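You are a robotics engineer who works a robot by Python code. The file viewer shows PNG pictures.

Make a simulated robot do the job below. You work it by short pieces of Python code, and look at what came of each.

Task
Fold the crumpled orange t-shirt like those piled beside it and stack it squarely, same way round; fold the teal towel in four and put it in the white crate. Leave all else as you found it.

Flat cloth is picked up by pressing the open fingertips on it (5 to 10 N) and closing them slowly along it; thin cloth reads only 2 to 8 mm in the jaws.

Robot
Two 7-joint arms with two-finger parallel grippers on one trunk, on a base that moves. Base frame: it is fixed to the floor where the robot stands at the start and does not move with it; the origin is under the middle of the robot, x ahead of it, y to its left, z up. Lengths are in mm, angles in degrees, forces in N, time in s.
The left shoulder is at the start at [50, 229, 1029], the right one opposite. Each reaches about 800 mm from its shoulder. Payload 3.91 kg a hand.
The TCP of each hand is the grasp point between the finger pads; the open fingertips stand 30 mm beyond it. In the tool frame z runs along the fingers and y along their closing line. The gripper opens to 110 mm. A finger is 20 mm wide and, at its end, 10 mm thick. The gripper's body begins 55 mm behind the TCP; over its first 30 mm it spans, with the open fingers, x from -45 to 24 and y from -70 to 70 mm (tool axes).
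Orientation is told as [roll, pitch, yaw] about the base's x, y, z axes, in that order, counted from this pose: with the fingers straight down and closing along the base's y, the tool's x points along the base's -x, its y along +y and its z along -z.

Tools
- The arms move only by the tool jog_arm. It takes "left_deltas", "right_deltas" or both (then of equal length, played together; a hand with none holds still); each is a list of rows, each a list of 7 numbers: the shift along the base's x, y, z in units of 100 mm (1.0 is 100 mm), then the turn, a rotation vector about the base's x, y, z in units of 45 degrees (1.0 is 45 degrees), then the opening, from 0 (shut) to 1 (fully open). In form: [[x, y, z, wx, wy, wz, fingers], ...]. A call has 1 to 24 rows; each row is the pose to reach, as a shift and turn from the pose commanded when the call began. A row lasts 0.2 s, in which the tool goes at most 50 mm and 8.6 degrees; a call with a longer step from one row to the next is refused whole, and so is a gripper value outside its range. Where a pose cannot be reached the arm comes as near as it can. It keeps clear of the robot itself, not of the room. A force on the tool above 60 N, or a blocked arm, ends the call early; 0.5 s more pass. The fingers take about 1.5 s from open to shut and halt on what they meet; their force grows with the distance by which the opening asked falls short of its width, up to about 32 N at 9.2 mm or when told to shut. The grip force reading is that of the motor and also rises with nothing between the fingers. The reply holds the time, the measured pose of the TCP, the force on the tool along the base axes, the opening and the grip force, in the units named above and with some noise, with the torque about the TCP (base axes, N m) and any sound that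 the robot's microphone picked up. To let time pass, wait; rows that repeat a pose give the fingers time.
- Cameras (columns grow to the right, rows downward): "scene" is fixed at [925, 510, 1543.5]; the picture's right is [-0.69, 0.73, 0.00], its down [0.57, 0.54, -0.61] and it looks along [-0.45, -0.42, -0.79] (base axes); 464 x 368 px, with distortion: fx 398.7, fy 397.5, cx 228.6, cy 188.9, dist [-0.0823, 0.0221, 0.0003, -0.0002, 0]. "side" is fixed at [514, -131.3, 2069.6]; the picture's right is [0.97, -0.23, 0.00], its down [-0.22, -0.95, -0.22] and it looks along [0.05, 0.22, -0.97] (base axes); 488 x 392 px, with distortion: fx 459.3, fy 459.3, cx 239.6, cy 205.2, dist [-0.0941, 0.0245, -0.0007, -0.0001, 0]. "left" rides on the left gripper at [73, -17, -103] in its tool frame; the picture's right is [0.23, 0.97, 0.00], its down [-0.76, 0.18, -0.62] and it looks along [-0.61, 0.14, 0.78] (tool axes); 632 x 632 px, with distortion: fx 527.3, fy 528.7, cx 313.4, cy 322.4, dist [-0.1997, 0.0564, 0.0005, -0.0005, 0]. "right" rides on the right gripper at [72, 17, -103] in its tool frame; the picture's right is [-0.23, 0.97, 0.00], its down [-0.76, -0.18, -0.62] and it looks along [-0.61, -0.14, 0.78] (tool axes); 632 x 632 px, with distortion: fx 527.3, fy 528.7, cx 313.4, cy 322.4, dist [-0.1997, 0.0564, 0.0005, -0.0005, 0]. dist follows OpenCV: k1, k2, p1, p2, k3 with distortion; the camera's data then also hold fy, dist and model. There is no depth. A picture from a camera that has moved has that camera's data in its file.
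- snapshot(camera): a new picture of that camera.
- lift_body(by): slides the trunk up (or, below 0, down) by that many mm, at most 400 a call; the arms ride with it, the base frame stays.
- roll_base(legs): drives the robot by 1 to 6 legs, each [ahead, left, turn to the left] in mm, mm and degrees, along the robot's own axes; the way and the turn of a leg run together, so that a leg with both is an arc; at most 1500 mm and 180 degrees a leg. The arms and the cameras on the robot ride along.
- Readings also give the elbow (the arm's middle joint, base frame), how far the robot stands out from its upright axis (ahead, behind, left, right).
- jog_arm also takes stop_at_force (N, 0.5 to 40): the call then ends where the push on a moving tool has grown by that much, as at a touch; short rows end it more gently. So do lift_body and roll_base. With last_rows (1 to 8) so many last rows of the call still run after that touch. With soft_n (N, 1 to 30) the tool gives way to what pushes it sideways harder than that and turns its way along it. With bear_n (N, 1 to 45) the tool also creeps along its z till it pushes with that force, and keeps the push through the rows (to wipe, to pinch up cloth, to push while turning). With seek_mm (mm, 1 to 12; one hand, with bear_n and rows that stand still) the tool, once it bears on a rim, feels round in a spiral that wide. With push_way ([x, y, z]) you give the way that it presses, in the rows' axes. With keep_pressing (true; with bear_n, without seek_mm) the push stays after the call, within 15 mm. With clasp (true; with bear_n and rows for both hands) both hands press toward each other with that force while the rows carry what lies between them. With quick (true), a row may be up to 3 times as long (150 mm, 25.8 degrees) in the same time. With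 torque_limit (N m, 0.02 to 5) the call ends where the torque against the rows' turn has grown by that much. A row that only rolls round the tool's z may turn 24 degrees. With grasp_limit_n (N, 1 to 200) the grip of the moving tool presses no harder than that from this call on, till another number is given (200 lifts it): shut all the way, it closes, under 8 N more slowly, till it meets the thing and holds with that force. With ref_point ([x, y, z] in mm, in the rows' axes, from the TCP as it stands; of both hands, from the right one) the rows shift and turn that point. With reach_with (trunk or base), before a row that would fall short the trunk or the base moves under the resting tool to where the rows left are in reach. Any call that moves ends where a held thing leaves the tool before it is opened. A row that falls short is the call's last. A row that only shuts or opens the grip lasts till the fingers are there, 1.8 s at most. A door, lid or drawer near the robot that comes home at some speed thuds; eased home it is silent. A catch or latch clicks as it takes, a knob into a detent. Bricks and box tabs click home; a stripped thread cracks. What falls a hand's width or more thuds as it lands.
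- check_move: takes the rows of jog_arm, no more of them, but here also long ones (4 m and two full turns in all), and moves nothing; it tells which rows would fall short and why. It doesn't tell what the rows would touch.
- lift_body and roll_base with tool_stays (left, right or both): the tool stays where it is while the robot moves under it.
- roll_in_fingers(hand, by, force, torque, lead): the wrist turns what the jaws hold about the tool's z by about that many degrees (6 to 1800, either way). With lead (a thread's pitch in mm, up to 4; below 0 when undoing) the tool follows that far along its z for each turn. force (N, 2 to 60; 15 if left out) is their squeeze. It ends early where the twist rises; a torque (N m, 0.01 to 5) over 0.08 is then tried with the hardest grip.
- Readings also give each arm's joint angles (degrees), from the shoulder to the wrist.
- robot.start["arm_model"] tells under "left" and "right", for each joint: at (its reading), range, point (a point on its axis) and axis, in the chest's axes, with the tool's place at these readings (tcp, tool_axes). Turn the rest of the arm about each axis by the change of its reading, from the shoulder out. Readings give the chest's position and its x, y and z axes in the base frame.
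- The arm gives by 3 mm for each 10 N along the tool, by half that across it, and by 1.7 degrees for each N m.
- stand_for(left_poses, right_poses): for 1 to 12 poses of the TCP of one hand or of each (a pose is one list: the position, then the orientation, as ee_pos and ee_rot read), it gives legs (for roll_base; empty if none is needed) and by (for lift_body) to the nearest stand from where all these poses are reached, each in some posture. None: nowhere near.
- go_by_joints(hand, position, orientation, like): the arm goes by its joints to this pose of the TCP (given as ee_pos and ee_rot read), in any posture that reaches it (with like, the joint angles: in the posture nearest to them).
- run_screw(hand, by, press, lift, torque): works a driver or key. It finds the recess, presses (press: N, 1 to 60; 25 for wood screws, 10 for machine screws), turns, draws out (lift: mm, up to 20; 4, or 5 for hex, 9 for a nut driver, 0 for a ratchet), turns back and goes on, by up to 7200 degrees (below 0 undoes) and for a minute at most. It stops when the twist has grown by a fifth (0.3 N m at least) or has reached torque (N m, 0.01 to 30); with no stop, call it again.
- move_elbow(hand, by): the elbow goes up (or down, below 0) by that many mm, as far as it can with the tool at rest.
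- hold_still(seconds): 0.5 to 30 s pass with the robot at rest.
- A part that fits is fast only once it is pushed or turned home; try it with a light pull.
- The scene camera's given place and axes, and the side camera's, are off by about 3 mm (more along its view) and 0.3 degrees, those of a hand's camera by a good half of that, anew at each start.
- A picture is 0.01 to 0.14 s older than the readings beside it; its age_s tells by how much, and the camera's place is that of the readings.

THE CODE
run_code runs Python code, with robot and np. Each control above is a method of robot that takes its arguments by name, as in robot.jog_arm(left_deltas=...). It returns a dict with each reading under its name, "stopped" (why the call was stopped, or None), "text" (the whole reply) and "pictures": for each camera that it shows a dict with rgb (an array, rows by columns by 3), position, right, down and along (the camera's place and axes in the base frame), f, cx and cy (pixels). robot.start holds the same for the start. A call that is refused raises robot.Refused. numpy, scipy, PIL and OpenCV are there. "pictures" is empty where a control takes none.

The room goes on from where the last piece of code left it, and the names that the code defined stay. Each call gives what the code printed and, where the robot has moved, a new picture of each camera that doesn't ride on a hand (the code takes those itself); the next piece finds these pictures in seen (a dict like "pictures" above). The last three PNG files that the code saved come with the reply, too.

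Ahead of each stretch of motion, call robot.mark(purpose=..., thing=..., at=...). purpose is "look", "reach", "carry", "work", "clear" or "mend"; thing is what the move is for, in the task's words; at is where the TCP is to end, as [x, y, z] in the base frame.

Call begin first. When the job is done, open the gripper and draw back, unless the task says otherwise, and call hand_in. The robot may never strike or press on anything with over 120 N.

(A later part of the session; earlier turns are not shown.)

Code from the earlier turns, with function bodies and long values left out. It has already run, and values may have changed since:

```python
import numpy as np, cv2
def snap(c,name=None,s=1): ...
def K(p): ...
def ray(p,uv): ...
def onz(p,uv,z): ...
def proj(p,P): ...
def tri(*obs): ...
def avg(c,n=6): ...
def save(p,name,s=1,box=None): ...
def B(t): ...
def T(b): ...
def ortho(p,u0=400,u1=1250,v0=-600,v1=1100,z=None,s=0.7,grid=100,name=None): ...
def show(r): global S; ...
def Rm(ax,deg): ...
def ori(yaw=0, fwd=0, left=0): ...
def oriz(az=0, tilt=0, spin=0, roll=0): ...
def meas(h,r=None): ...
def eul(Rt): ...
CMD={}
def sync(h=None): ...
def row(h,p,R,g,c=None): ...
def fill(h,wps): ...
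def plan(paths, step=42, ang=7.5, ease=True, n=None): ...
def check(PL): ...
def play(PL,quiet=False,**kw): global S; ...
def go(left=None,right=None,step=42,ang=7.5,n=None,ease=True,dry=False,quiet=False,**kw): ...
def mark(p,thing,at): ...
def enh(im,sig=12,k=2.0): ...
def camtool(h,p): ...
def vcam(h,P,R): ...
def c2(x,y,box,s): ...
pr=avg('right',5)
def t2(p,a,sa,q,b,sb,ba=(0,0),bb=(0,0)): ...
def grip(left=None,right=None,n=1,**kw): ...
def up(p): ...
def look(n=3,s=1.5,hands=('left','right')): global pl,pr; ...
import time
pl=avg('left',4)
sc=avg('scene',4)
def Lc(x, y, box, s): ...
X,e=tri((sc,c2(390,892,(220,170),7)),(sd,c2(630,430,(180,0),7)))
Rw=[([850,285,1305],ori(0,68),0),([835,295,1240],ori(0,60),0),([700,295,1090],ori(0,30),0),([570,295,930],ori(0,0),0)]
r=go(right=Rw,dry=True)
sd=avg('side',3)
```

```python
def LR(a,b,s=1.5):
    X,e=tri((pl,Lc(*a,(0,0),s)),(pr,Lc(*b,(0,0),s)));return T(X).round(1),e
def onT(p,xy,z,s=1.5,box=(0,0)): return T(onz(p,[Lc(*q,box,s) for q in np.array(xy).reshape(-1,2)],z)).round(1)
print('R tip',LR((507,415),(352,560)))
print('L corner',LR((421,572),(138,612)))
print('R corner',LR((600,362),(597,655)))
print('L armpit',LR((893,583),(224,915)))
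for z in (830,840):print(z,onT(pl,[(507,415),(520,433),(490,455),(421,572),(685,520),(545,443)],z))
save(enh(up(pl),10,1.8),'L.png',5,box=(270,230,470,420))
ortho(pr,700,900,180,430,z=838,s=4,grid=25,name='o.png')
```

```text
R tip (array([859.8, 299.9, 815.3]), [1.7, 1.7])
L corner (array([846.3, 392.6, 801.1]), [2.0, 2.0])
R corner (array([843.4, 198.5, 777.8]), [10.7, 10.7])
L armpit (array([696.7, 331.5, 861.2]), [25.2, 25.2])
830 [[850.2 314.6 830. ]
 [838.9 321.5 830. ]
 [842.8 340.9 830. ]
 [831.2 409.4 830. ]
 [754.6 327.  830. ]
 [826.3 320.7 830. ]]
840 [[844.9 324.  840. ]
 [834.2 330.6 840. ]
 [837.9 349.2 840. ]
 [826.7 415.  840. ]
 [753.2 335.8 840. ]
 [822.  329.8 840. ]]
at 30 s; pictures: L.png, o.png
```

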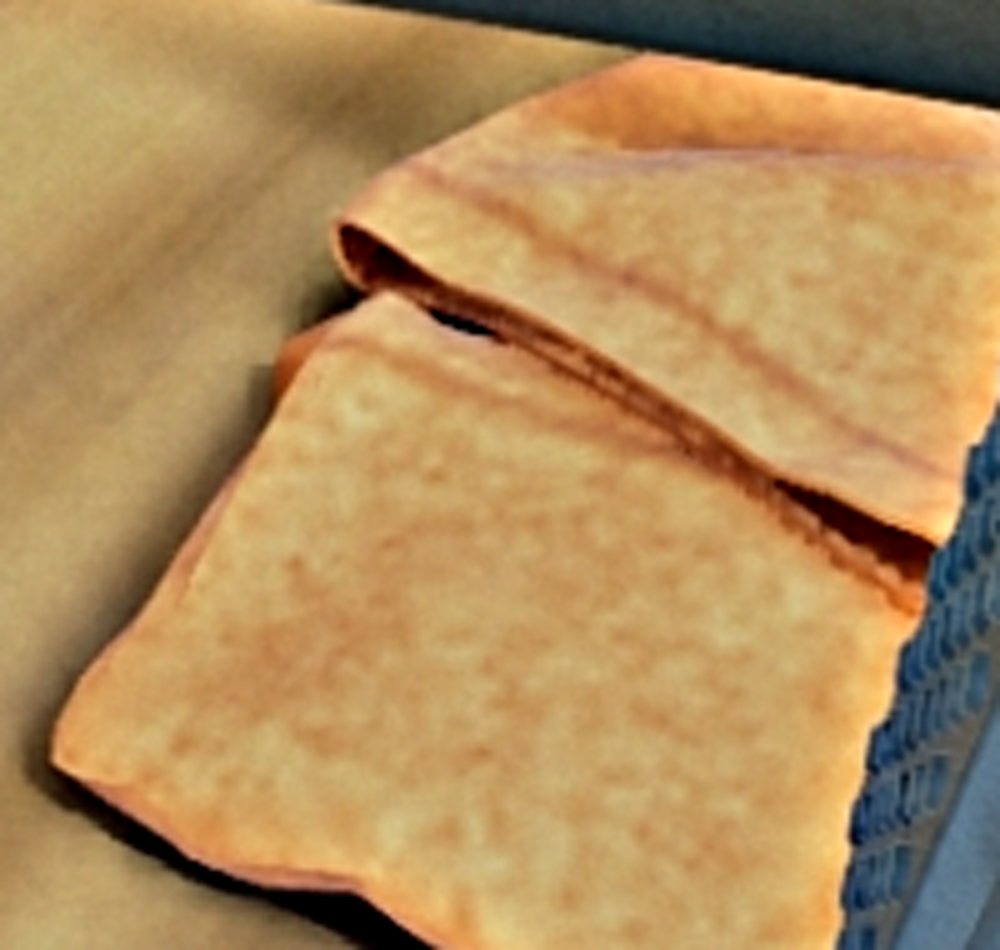

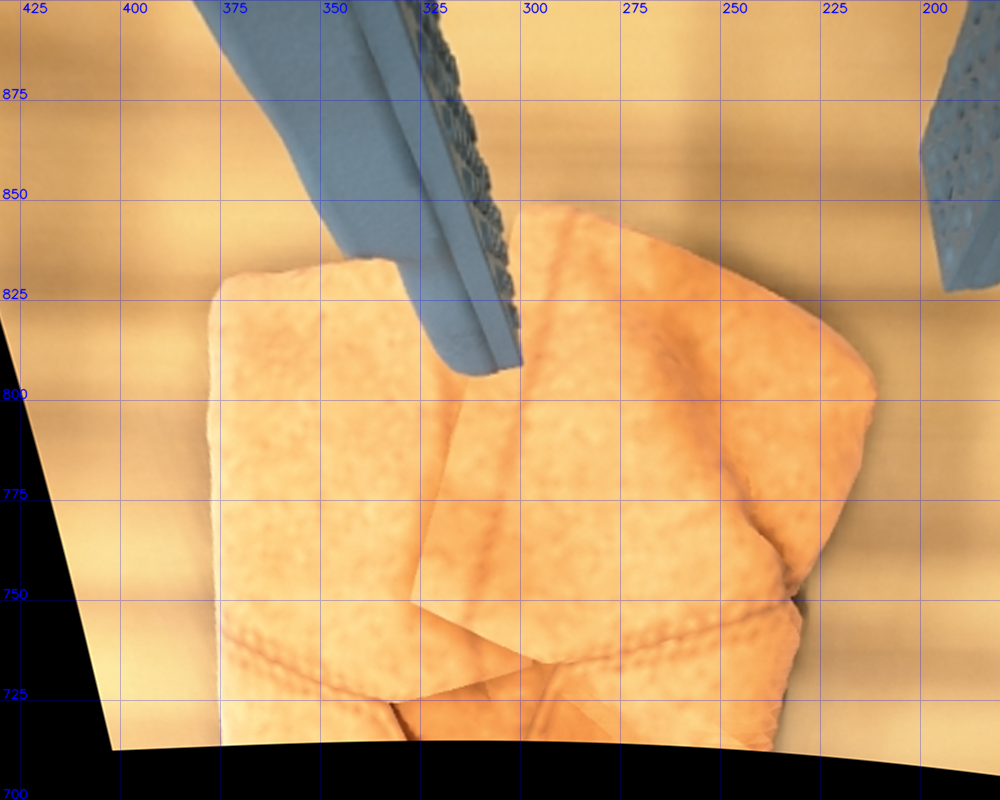

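```python
mark('reach','orange t-shirt sleeve',[828,290,850])
go(right=[([826,290,905],ori(-14,0),0.46),([829,290,864],ori(-14,0),0.46)],quiet=True)
go(right=[([829,290,848],None,None)],n=4,ease=False,stop_at_force=2)
look(2)
```

```text
t 33.3 stopped None base [134.3, 363.1, 13.0] chest z 1029.1
  left T [760.1 480.7 985.7] rot [0.2, -4.9, -57.2] F [ 0.4 -0.4 -0.3] w 65.4 g 0.2 elb [ 511.  674. 1174.] q [122, 26, -117, 73, 123, -84, -31]
  right T [829.6 290.3 848.2] rot [0.2, 0.2, -1.2] F [-0.4 -0.1  0.5] w 50.9 g 0.1 elb [ 575.  132. 1048.] q [94, -3, -101, 33, -78, 87, -131]
at 34 s; pictures: scene, side, L.png, R.png
```

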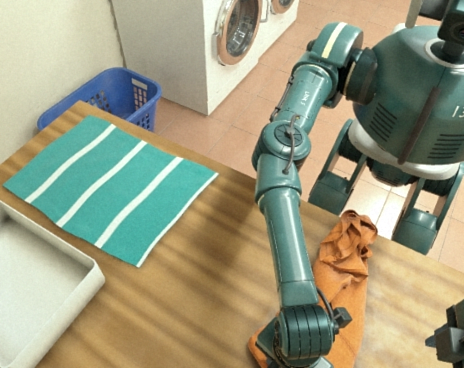

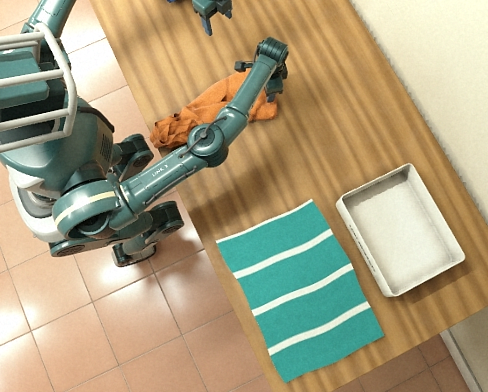

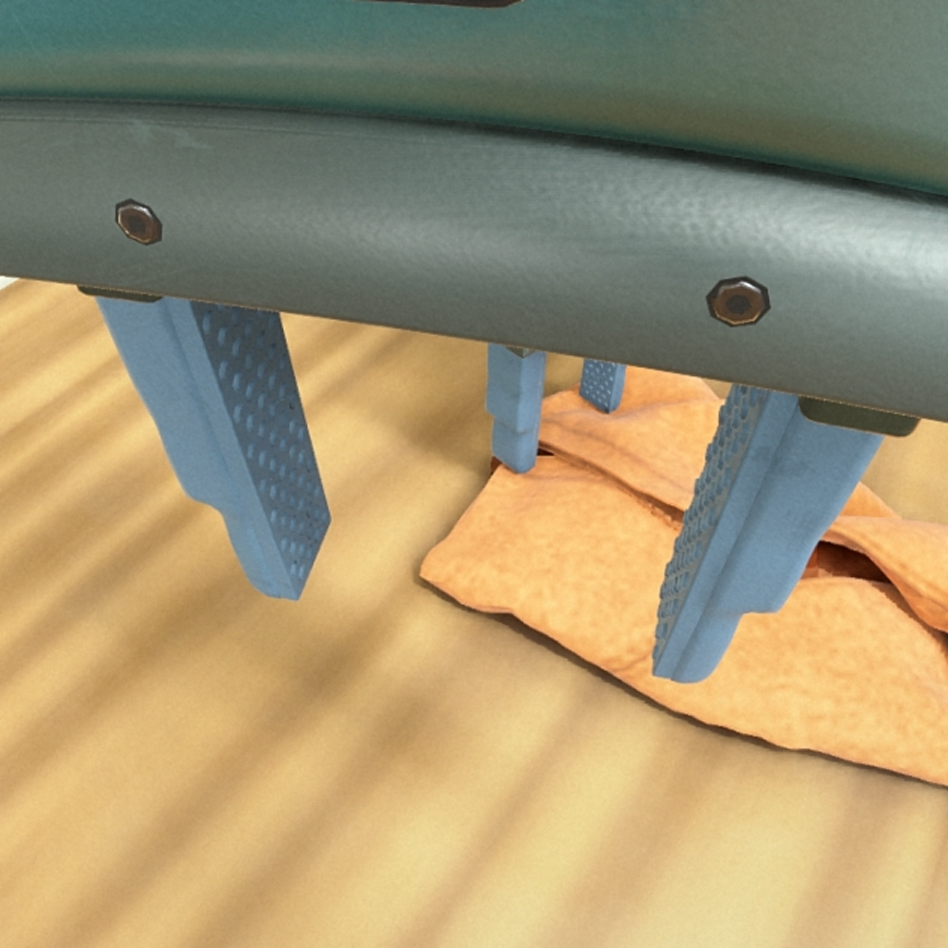

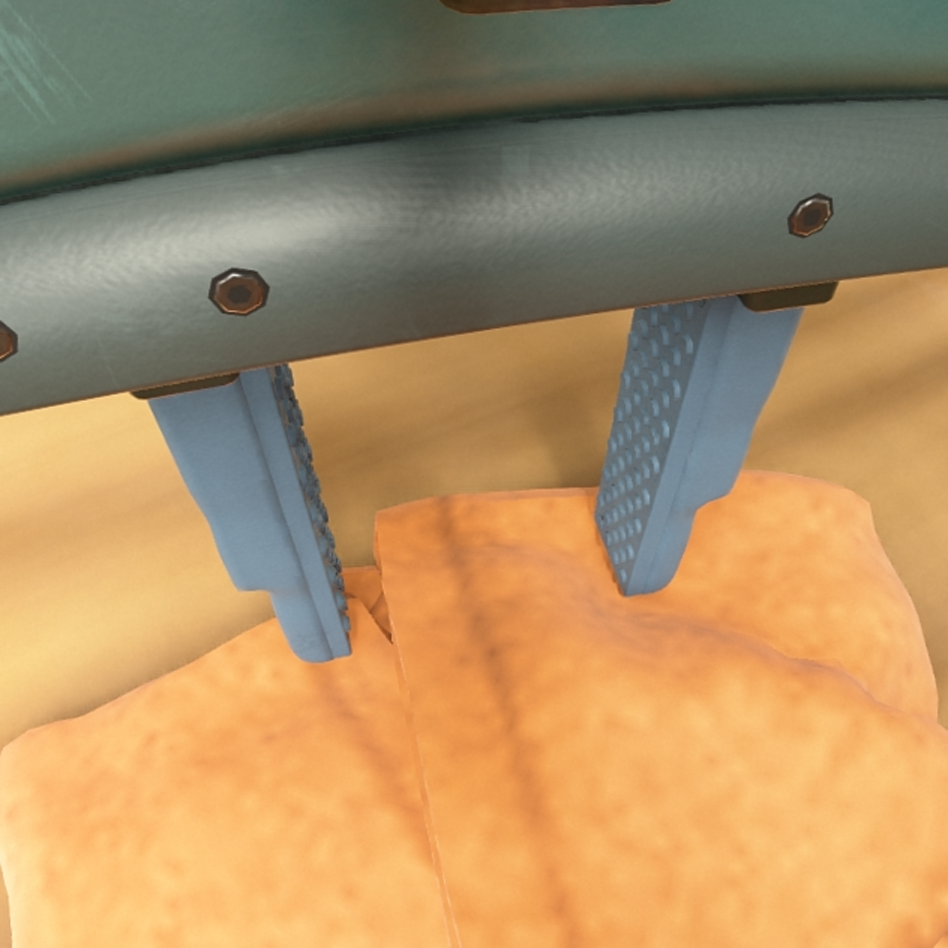

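```python
mark('work','orange t-shirt sleeve',[830,280,900])
p=CMD['right'][0]
go(right=[(p+np.array([2.5,10,0]),None,0)],n=6,ease=False,quiet=True)
grip(right=0)
go(right=[([830,275,905],None,0)])
look(2)
```

```text
t 35.4 stopped None base [134.3, 363.1, 13.0] chest z 1029.1
  left T [760.1 480.6 985.6] rot [0.2, -4.9, -57.2] F [ 0.4 -0.3 -0.2] w 65.4 g 0.1 elb [ 511.  674. 1174.] q [122, 26, -117, 73, 123, -84, -31]
  right T [831.8 300.3 848.6] rot [0.2, 0.2, -1.2] F [-0.3 -0.5  0.3] w 4.2 g 28.7 elb [ 572.  149. 1045.] q [94, -6, -101, 28, -78, 88, -132]
t 36.4 stopped None base [134.3, 363.1, 13.0] chest z 1029.1
  left T [760.1 480.7 985.5] rot [0.2, -4.9, -57.2] F [ 0.2 -0.3 -0.3] w 65.4 g 0.1 elb [ 511.  674. 1174.] q [122, 26, -117, 73, 123, -84, -31]
  right T [830.5 275.  905.7] rot [0.3, 0.2, -1.2] F [-0.4 -0.3 -0.2] w 4.2 g 28.2 elb [ 572.  122. 1077.] q [100, -1, -99, 33, -76, 93, -132]
at 37 s; pictures: scene, side, L.png, R.png
```

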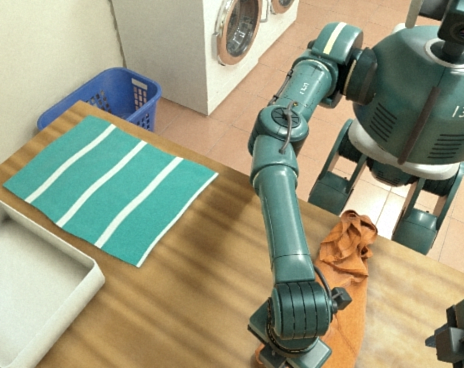

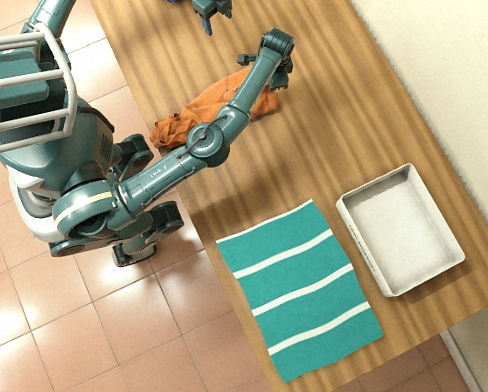

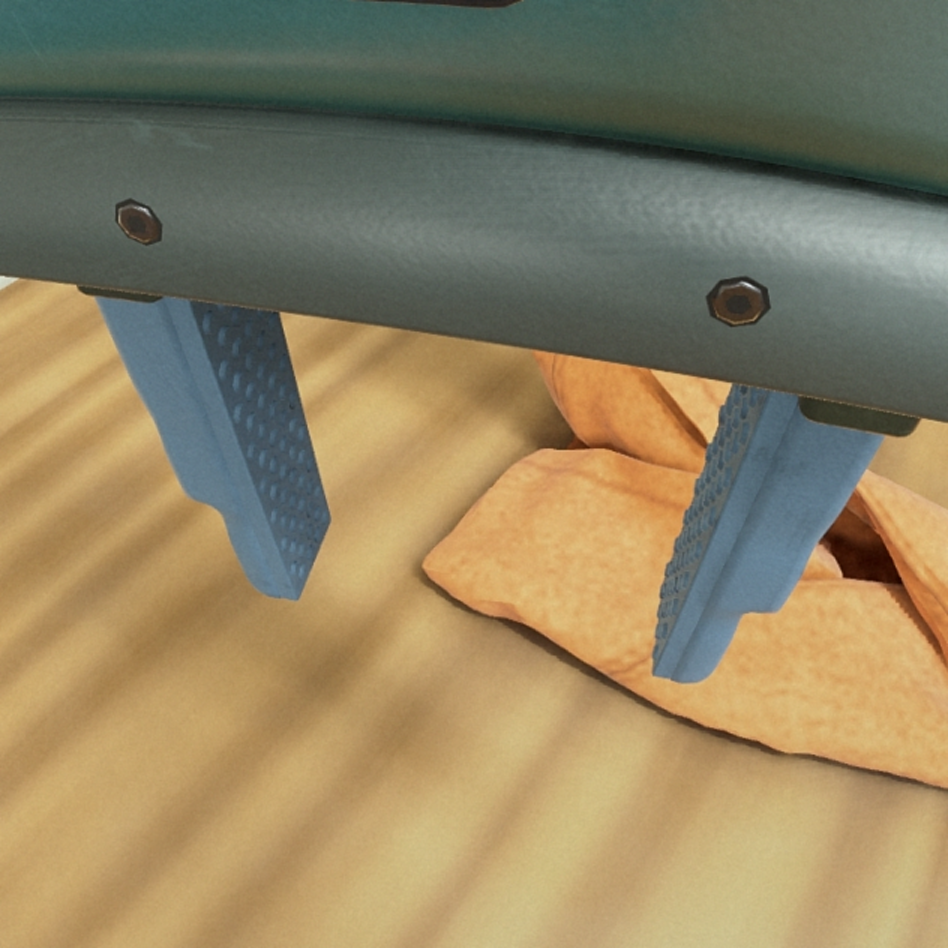

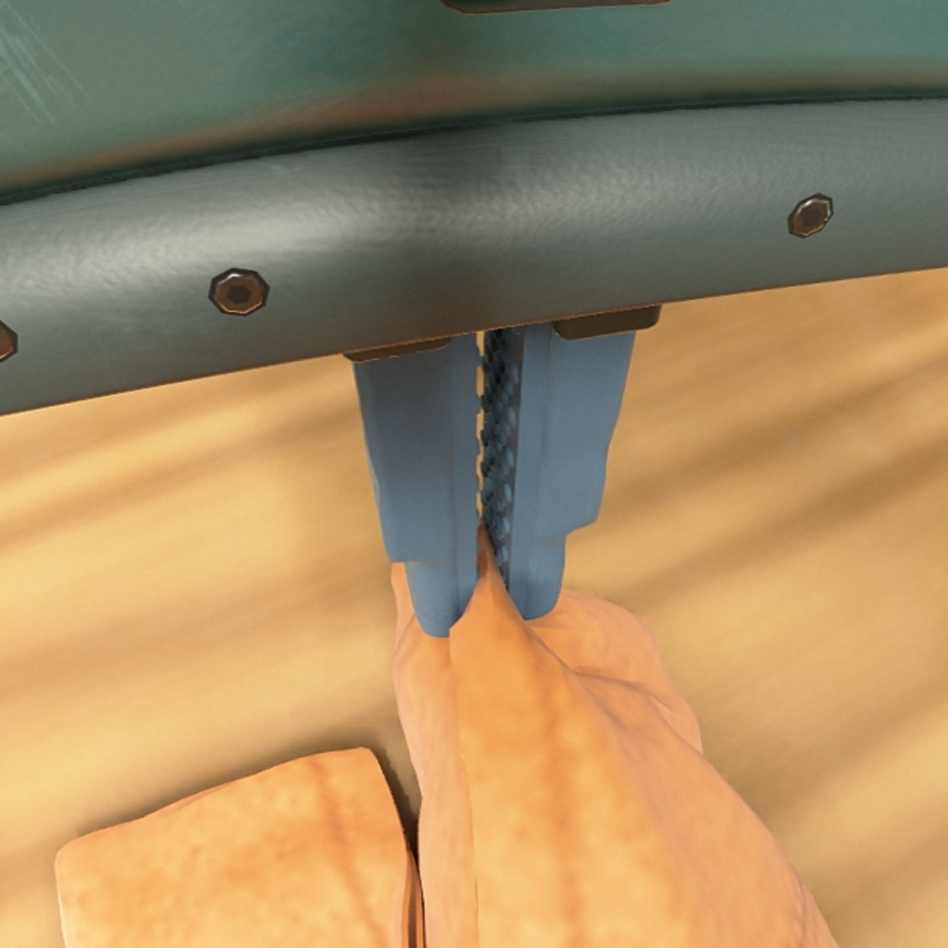

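```python
mark('work','orange t-shirt sleeve',[815,105,890])
go(right=[([825,190,935],ori(-10,0),0),([812,105,890],ori(-8,0),0)],
   left=[([775,420,965],ori(-35,0),0.5),([795,345,925],ori(0,0),0.42)])
look(3);sd=avg('side',3);ortho(sd,450,1050,0,600,s=1.5,name='o.png')
```

```text
t 39.3 stopped None base [134.3, 363.1, 13.0] chest z 1028.4
  left T [795.7 345.3 924.8] rot [0.2, 0.1, 13.0] F [ 0.2  0.2 -0.2] w 46.4 g 0.1 elb [ 555.  522. 1137.] q [113, -3, -124, 46, 130, -84, 39]
  right T [812.1 105.2 890.3] rot [-0.1, 0.1, 4.5] F [-0.3 -0.  -0.1] w 4.2 g 28.0 elb [ 545.  -33. 1081.] q [102, 28, -102, 60, -78, 89, -141]
at 40 s; pictures: scene, side, L.png, R.png, o.png
```

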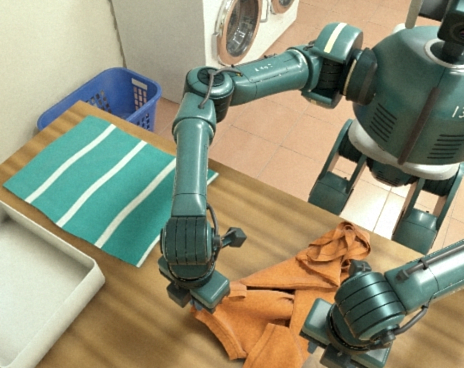

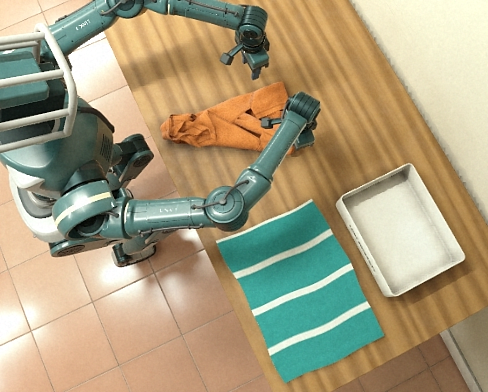

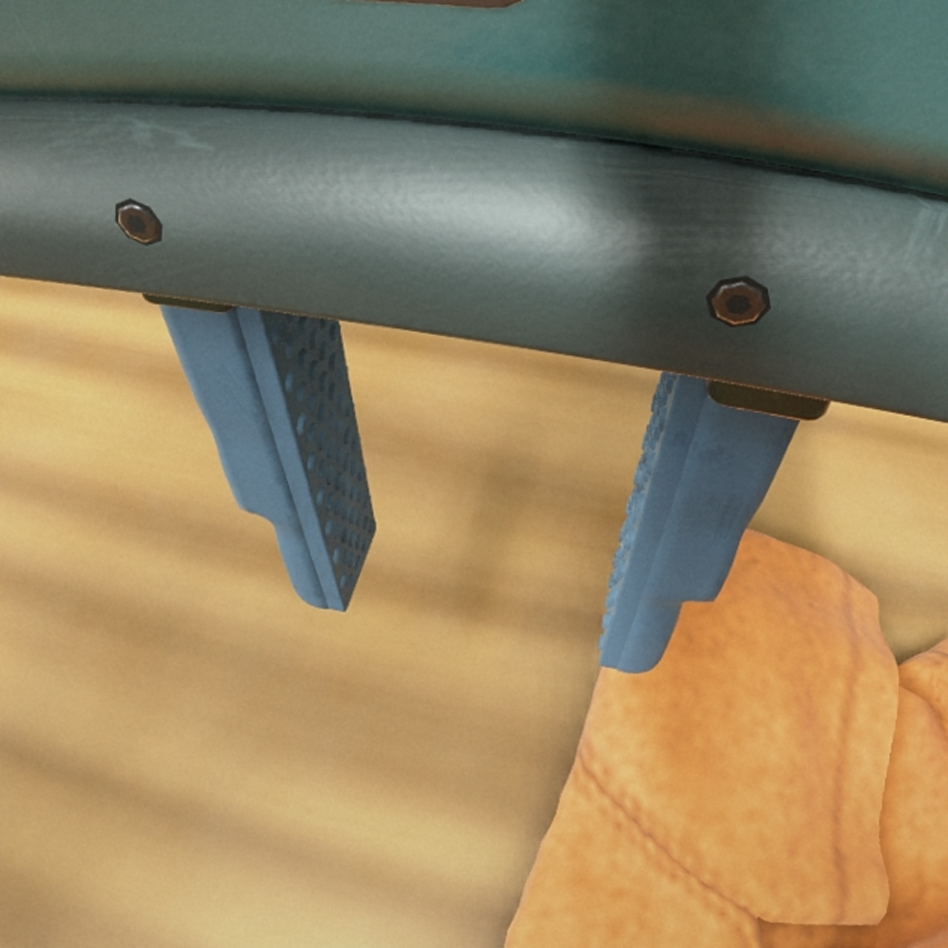

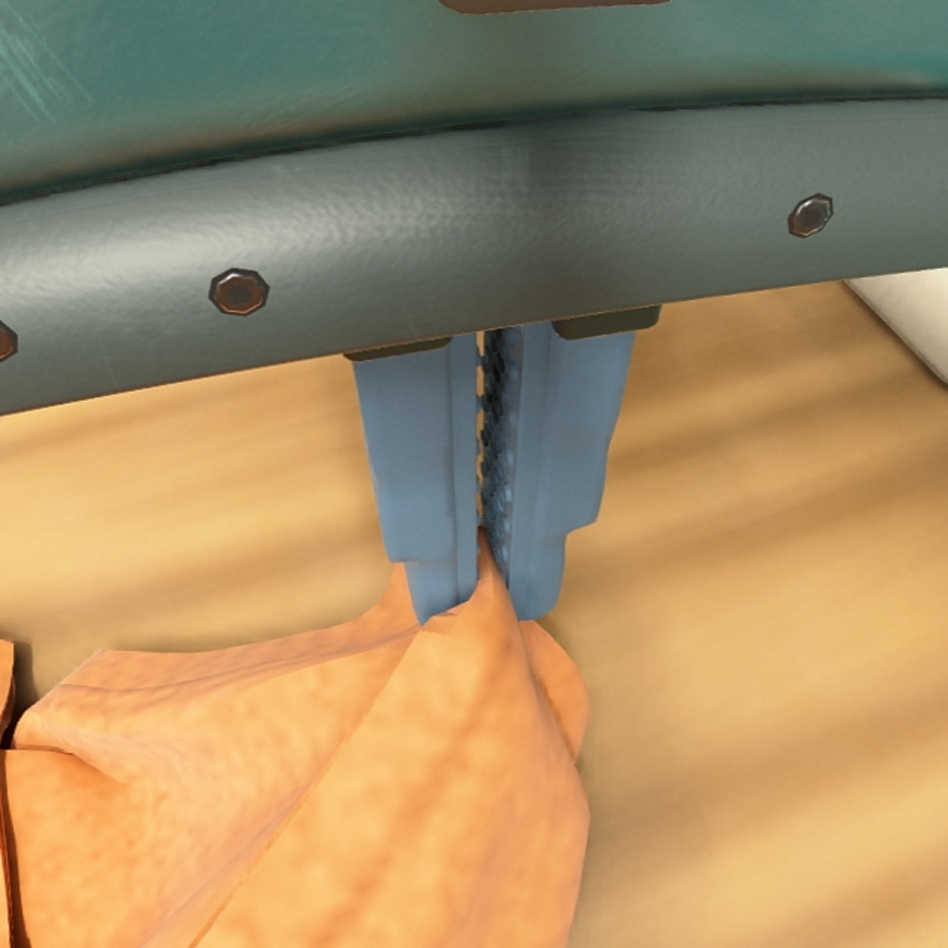

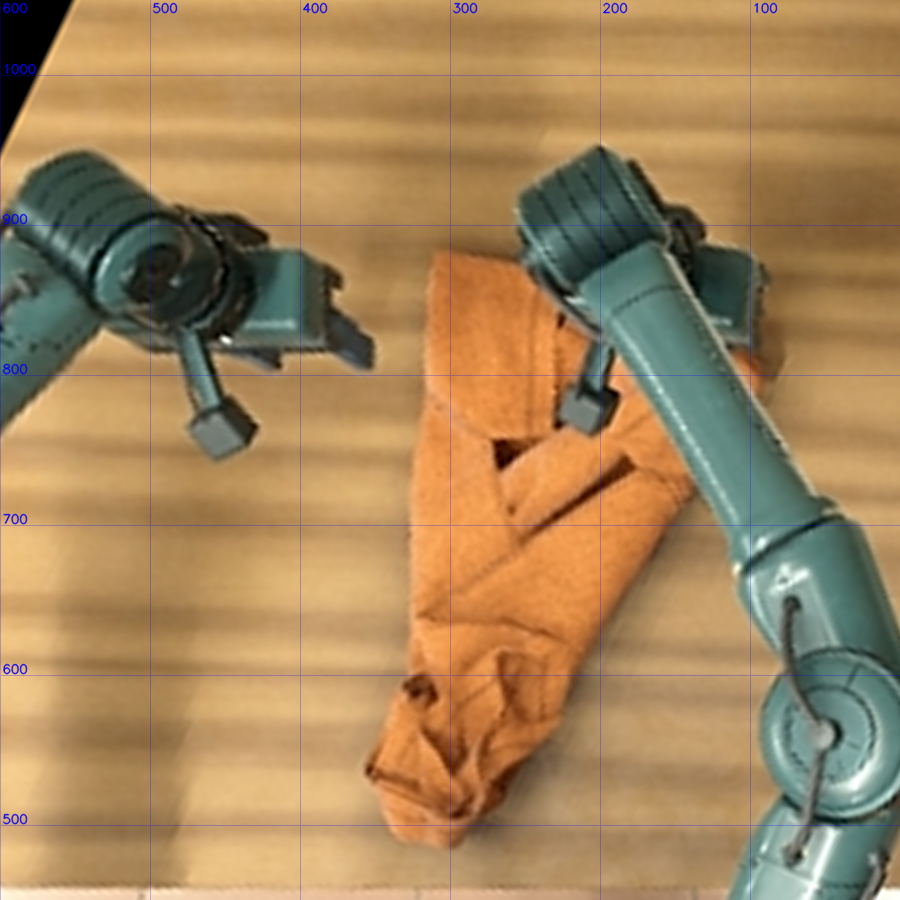

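```python
print(onT(pl,[(878,598),(897,660),(885,920),(745,528),(760,920)],822))
print(onT(pr,[(12,642),(10,735),(100,650),(20,740)],822))
print(LR((880,600),(12,642)))
go(left=[([835,275,900],ori(-5,8),0.42),([848,248,850],ori(-5,10),0.42)],right=[([812,108,885],ori(-8,0,30),0),([812,110,880],ori(-8,0,35),0)],dry=True)
```

```text
[[861.5 232.4 822. ]
 [841.  227.5 822. ]
 [766.6 233.3 822. ]
 [878.9 275.7 822. ]
 [762.  265.6 822. ]]
[[859.7 212.  822. ]
 [834.6 213.9 822. ]
 [849.8 189.1 822. ]
 [832.6 211.5 822. ]]
(array([874.4, 222. , 800.8]), [0.3, 0.3])
7 rows: left hand would fall short: row 5, 6, 7 (row 5: joint 2 at its end (1 is at the shoulder); short by 6.0 mm and 0.0 degrees; no clear posture reaches the last pose from here; it does with the base 100.0 mm ahead and 0.0 to the left; it does with the tool turned by [4.0, -30.0, 0.0] degrees about the base axes; with reach_with the robot looks for a place from which the rows are in reach)
at 40 s; pictures: scene, side
```

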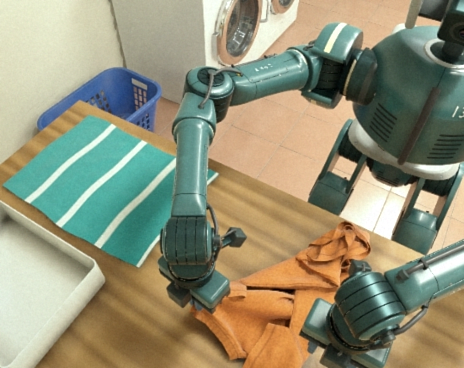

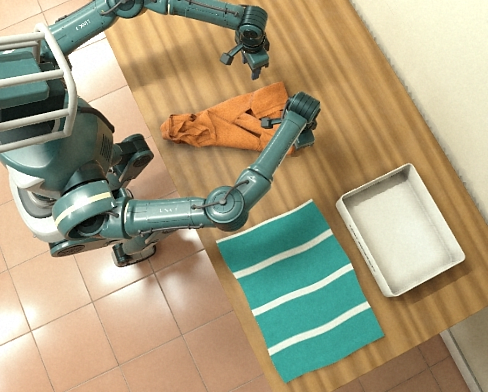

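```python
def tip(P,R): return np.array(P,float)-30*R[:,2]
print(onT(pl,[(878,598),(897,660),(885,920),(745,528),(760,920)],810))
Rl=ori(-5,32)
Lw=[(tip([845,265,870],Rl),Rl,0.42),(tip([853,238,828],Rl),Rl,0.42)]
Rw=[([812,108,880],ori(-8,0,25),0),([812,108,870],ori(-8,0,35),0)]
r=go(left=Lw+[(tip([853,238,805],Rl),)],right=Rw+[(None,)],dry=True)
```

```text
[[869.4 226.8 810. ]
 [847.7 221.7 810. ]
 [769.  227.8 810. ]
 [887.8 272.7 810. ]
 [764.1 262.  810. ]]
8 rows: every row is in reach
at 40 s; pictures: scene, side
```

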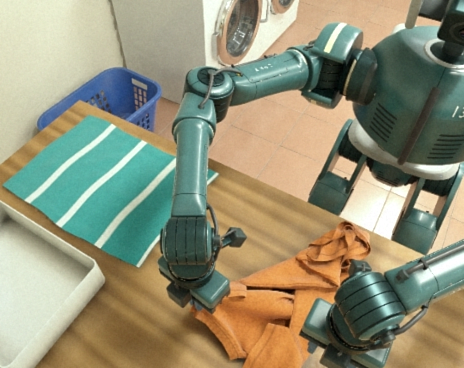

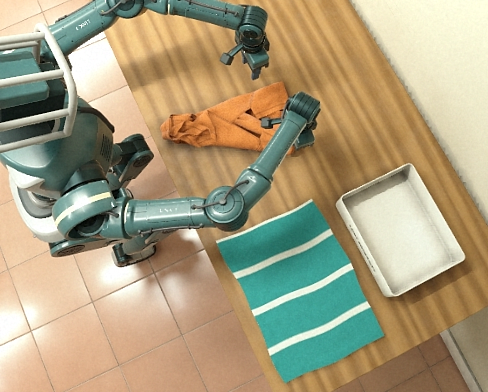

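```python
mark('reach','orange t-shirt sleeve',tip([853,238,810],Rl))
go(left=Lw,right=Rw,quiet=True)
go(left=[(tip([853,238,803],Rl),None,None)],n=6,ease=False,stop_at_force=2)
look(2)
```

```text
["left joints allow a turn about the tool's z of: [230.0, -110.0]", "stopped in row 6 (left hand): the force on the tool changed by as much as was asked; the commanded pose now lies on the row's line, as far along as the tool got"]
t 43.4 stopped stopped in row 6 (left hand): the force on the tool changed by as much as was asked; the commanded pose now lies on the row's line, as far along as the tool got base [134.3, 363.1, 13.0] chest z 1029.1
  left T [837.6 238.6 833.7] rot [3.3, -31.7, 6.9] F [-0.4 -0.6  1. ] w 46.4 g 0.2 elb [ 561.  471. 1069.] q [99, -12, -118, 50, 86, -59, 64]
  right T [812.5 107.9 870.3] rot [35.0, 4.5, 6.3] F [-0.3 -0.3  0. ] w 3.8 g 28.2 elb [ 523.  -82. 1023.] q [88, 38, -88, 57, -58, 79, -156]
at 43 s; pictures: scene, side, L.png, R.png
```

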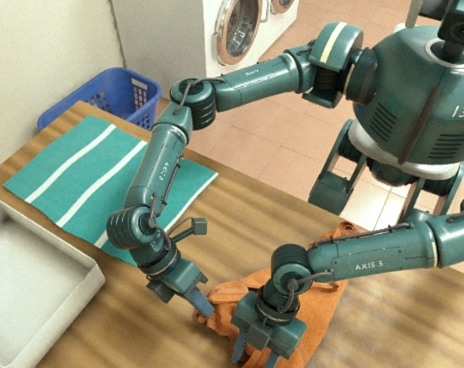

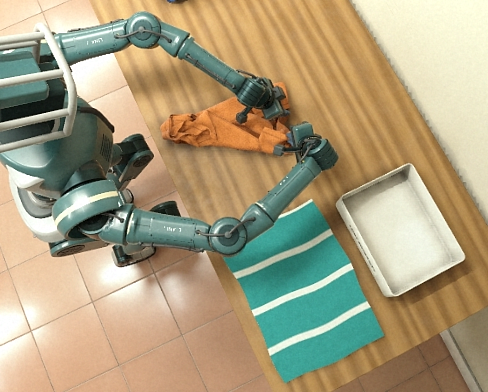

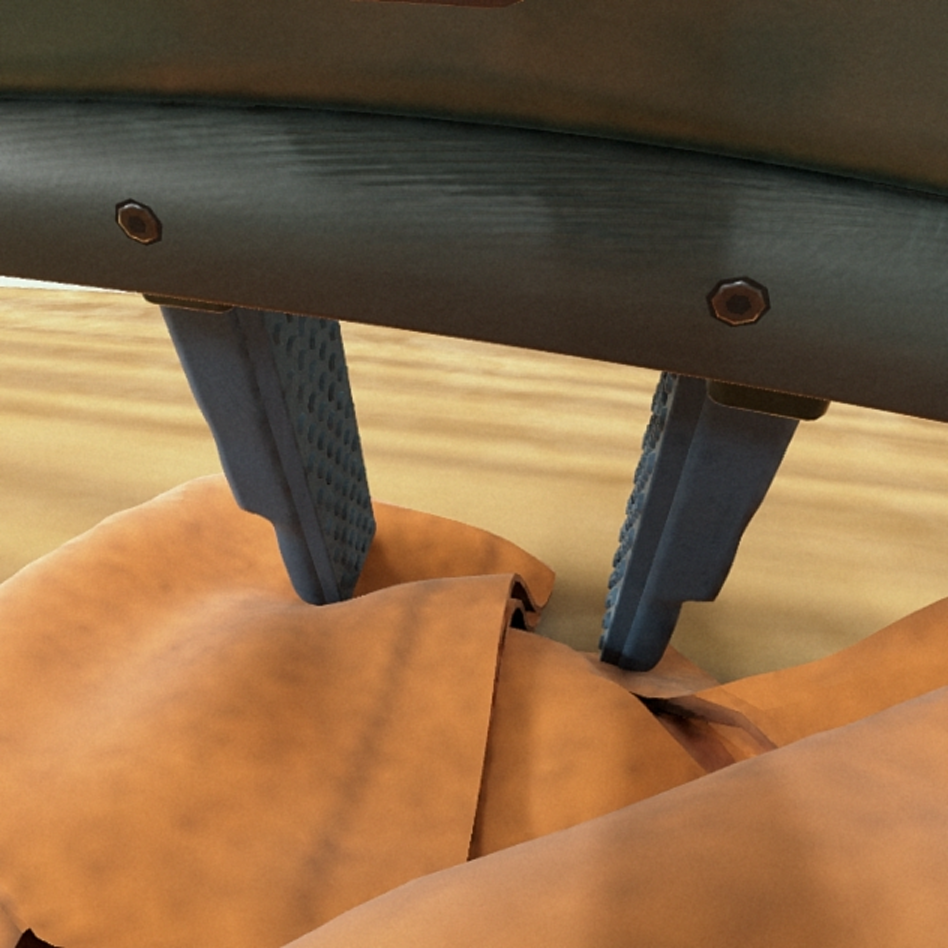

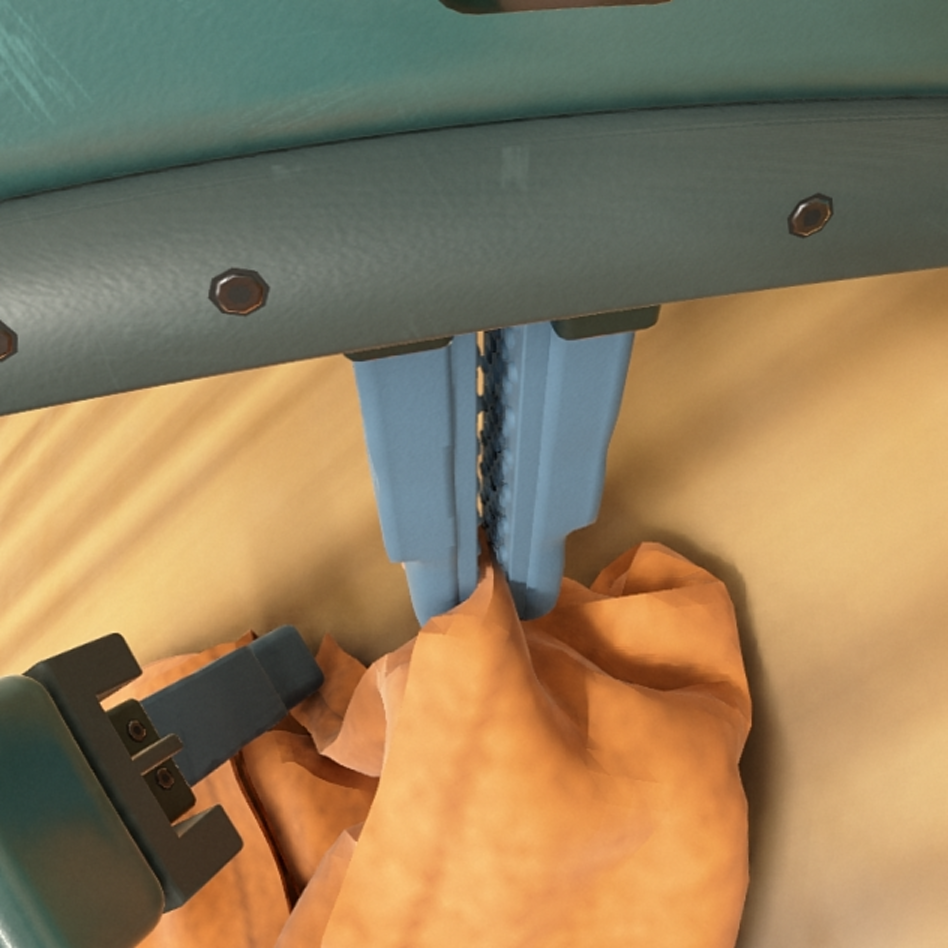

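```python
ZT=800
mark('work','orange t-shirt sleeve',[835,275,890])
p=CMD['left'][0];CMD['left'][1]=Rl
go(left=[(p+np.array([0,-2,3]),None,0.36),(p+np.array([-1,-10,3]),None,0)],n=6,ease=False,quiet=True)
grip(left=0)
go(left=[([835,262,890],None,0)])
look(2)
```

```text
t 45.3 stopped None base [134.3, 363.1, 13.0] chest z 1029.1
  left T [836.  227.7 836.8] rot [3.5, -31.8, 6.8] F [-0.1  0.1  0.4] w 4.6 g 31.9 elb [ 559.  460. 1066.] q [99, -14, -117, 48, 86, -60, 63]
  right T [812.6 107.9 870.3] rot [35.0, 4.5, 6.3] F [-0.2 -0.4 -0.1] w 3.8 g 27.9 elb [ 523.  -82. 1023.] q [88, 38, -88, 57, -58, 79, -156]
t 46.3 stopped None base [134.3, 363.1, 13.0] chest z 1028.7
  left T [835.  261.8 889.8] rot [3.2, -31.8, 6.8] F [-0.1 -0.4 -0.4] w 4.6 g 32.0 elb [ 561.  500. 1108.] q [107, -7, -115, 58, 89, -62, 63]
  right T [812.6 107.9 870.2] rot [35.0, 4.5, 6.3] F [-0.3 -0.3  0.1] w 3.8 g 27.5 elb [ 523.  -82. 1023.] q [88, 38, -88, 57, -58, 79, -156]
at 47 s; pictures: scene, side, L.png, R.png
```

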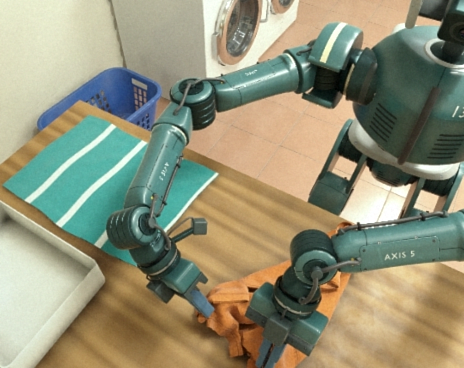

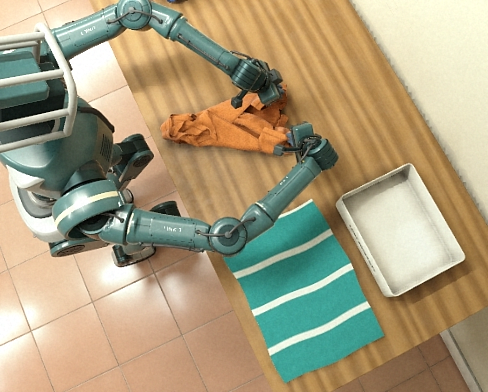

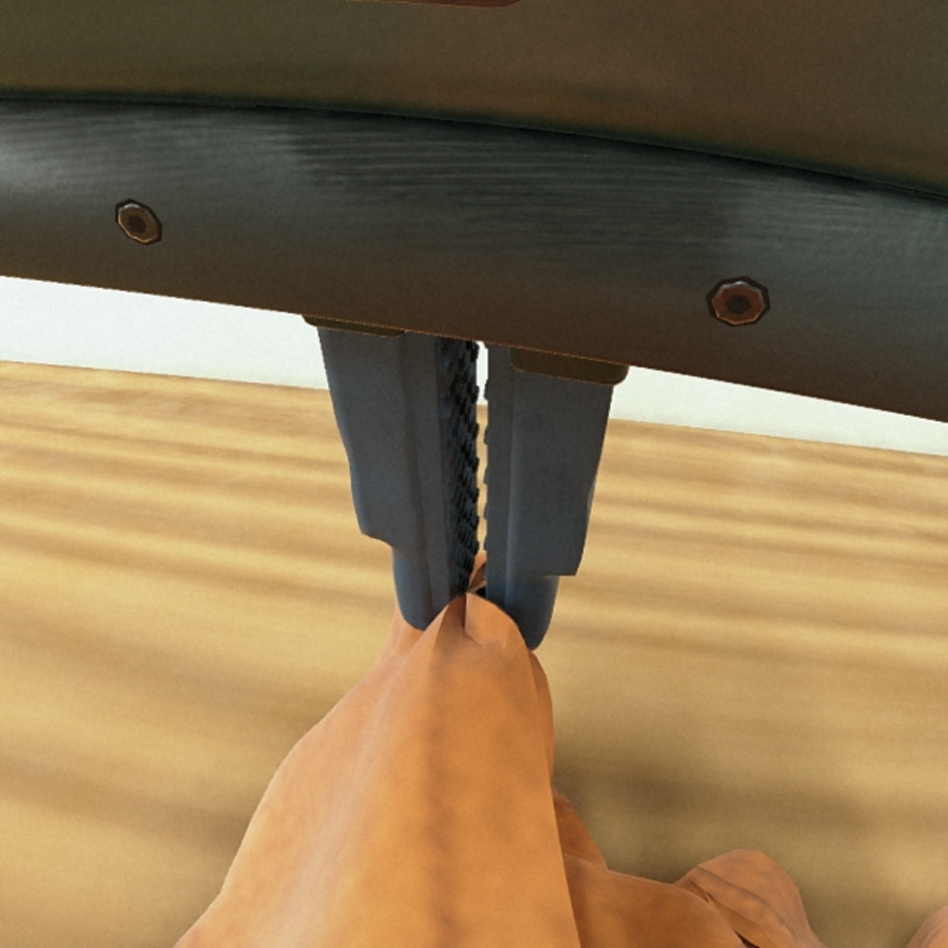

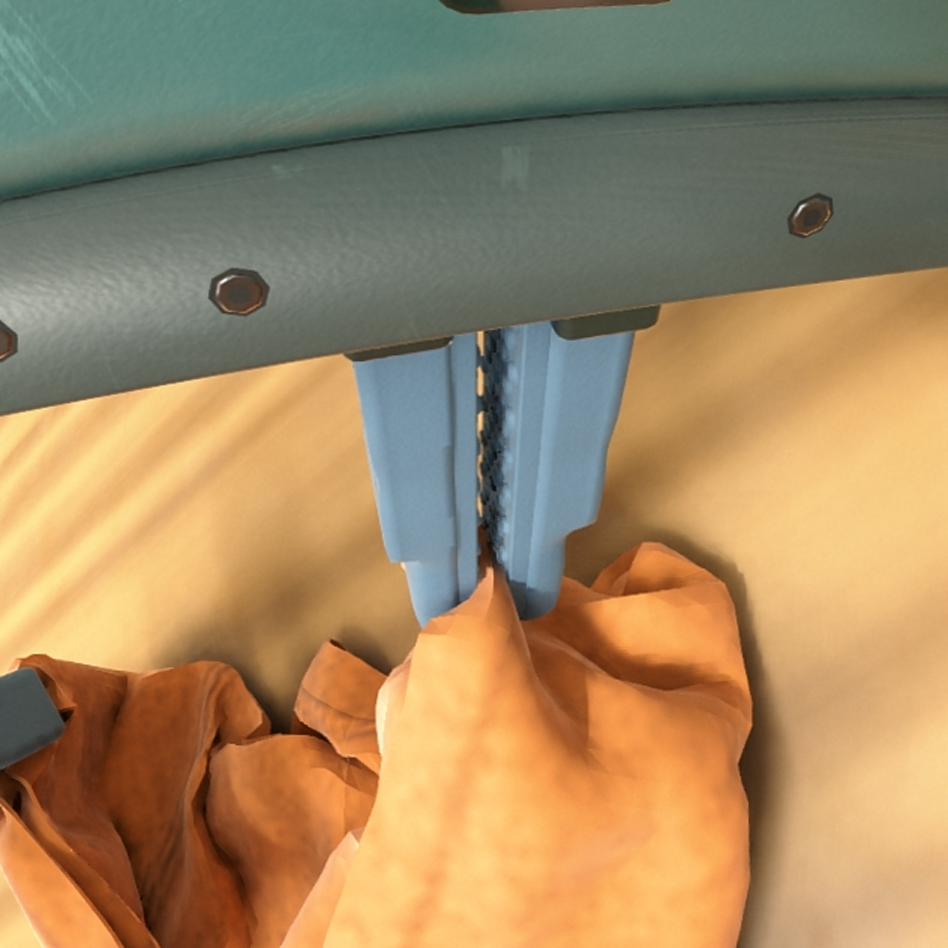

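```python
Lw=[([800,430,1010],ori(-5,40,-10),0),([700,525,1310],oriz(-25,65),0)]
Rw=[([790,105,1010],ori(0,25,25),0),([700,105,1310],oriz(25,65),0)]
r=go(left=Lw,right=Rw,dry=True)
if 'every row' in r['text']:
    mark('work','orange t-shirt',[700,525,1310])
    go(left=Lw,right=Rw,step=36)
    time.sleep(1);look(2);sc=avg('scene',2);save(sc,'sc.png',2.5)
```

```text
15 rows: every row is in reach
!! left off 6.5 0.7
["left joints allow a turn about the tool's z of: [190.0, -150.0]", "right joints allow a turn about the tool's z of: [330.0, -10.0]"]
t 50.4 stopped None base [134.3, 363.1, 13.0] chest z 1029.4
  left T [ 698.   518.9 1310.4] rot [-0.9, -65.1, -12.0] F [  0.  -14.3  -0.5] w 4.6 g 31.1 elb [ 386.  775. 1209.] q [146, 49, -96, 90, 105, -65, 25]
  right T [ 698.8  110.4 1310.7] rot [1.1, -65.2, 37.9] F [-0.2 12.6 -0.7] w 4.2 g 28.7 elb [ 422. -134. 1173.] q [132, 51, -74, 90, -84, 75, -156]
at 53 s; pictures: scene, side, L.png, R.png, sc.png
```

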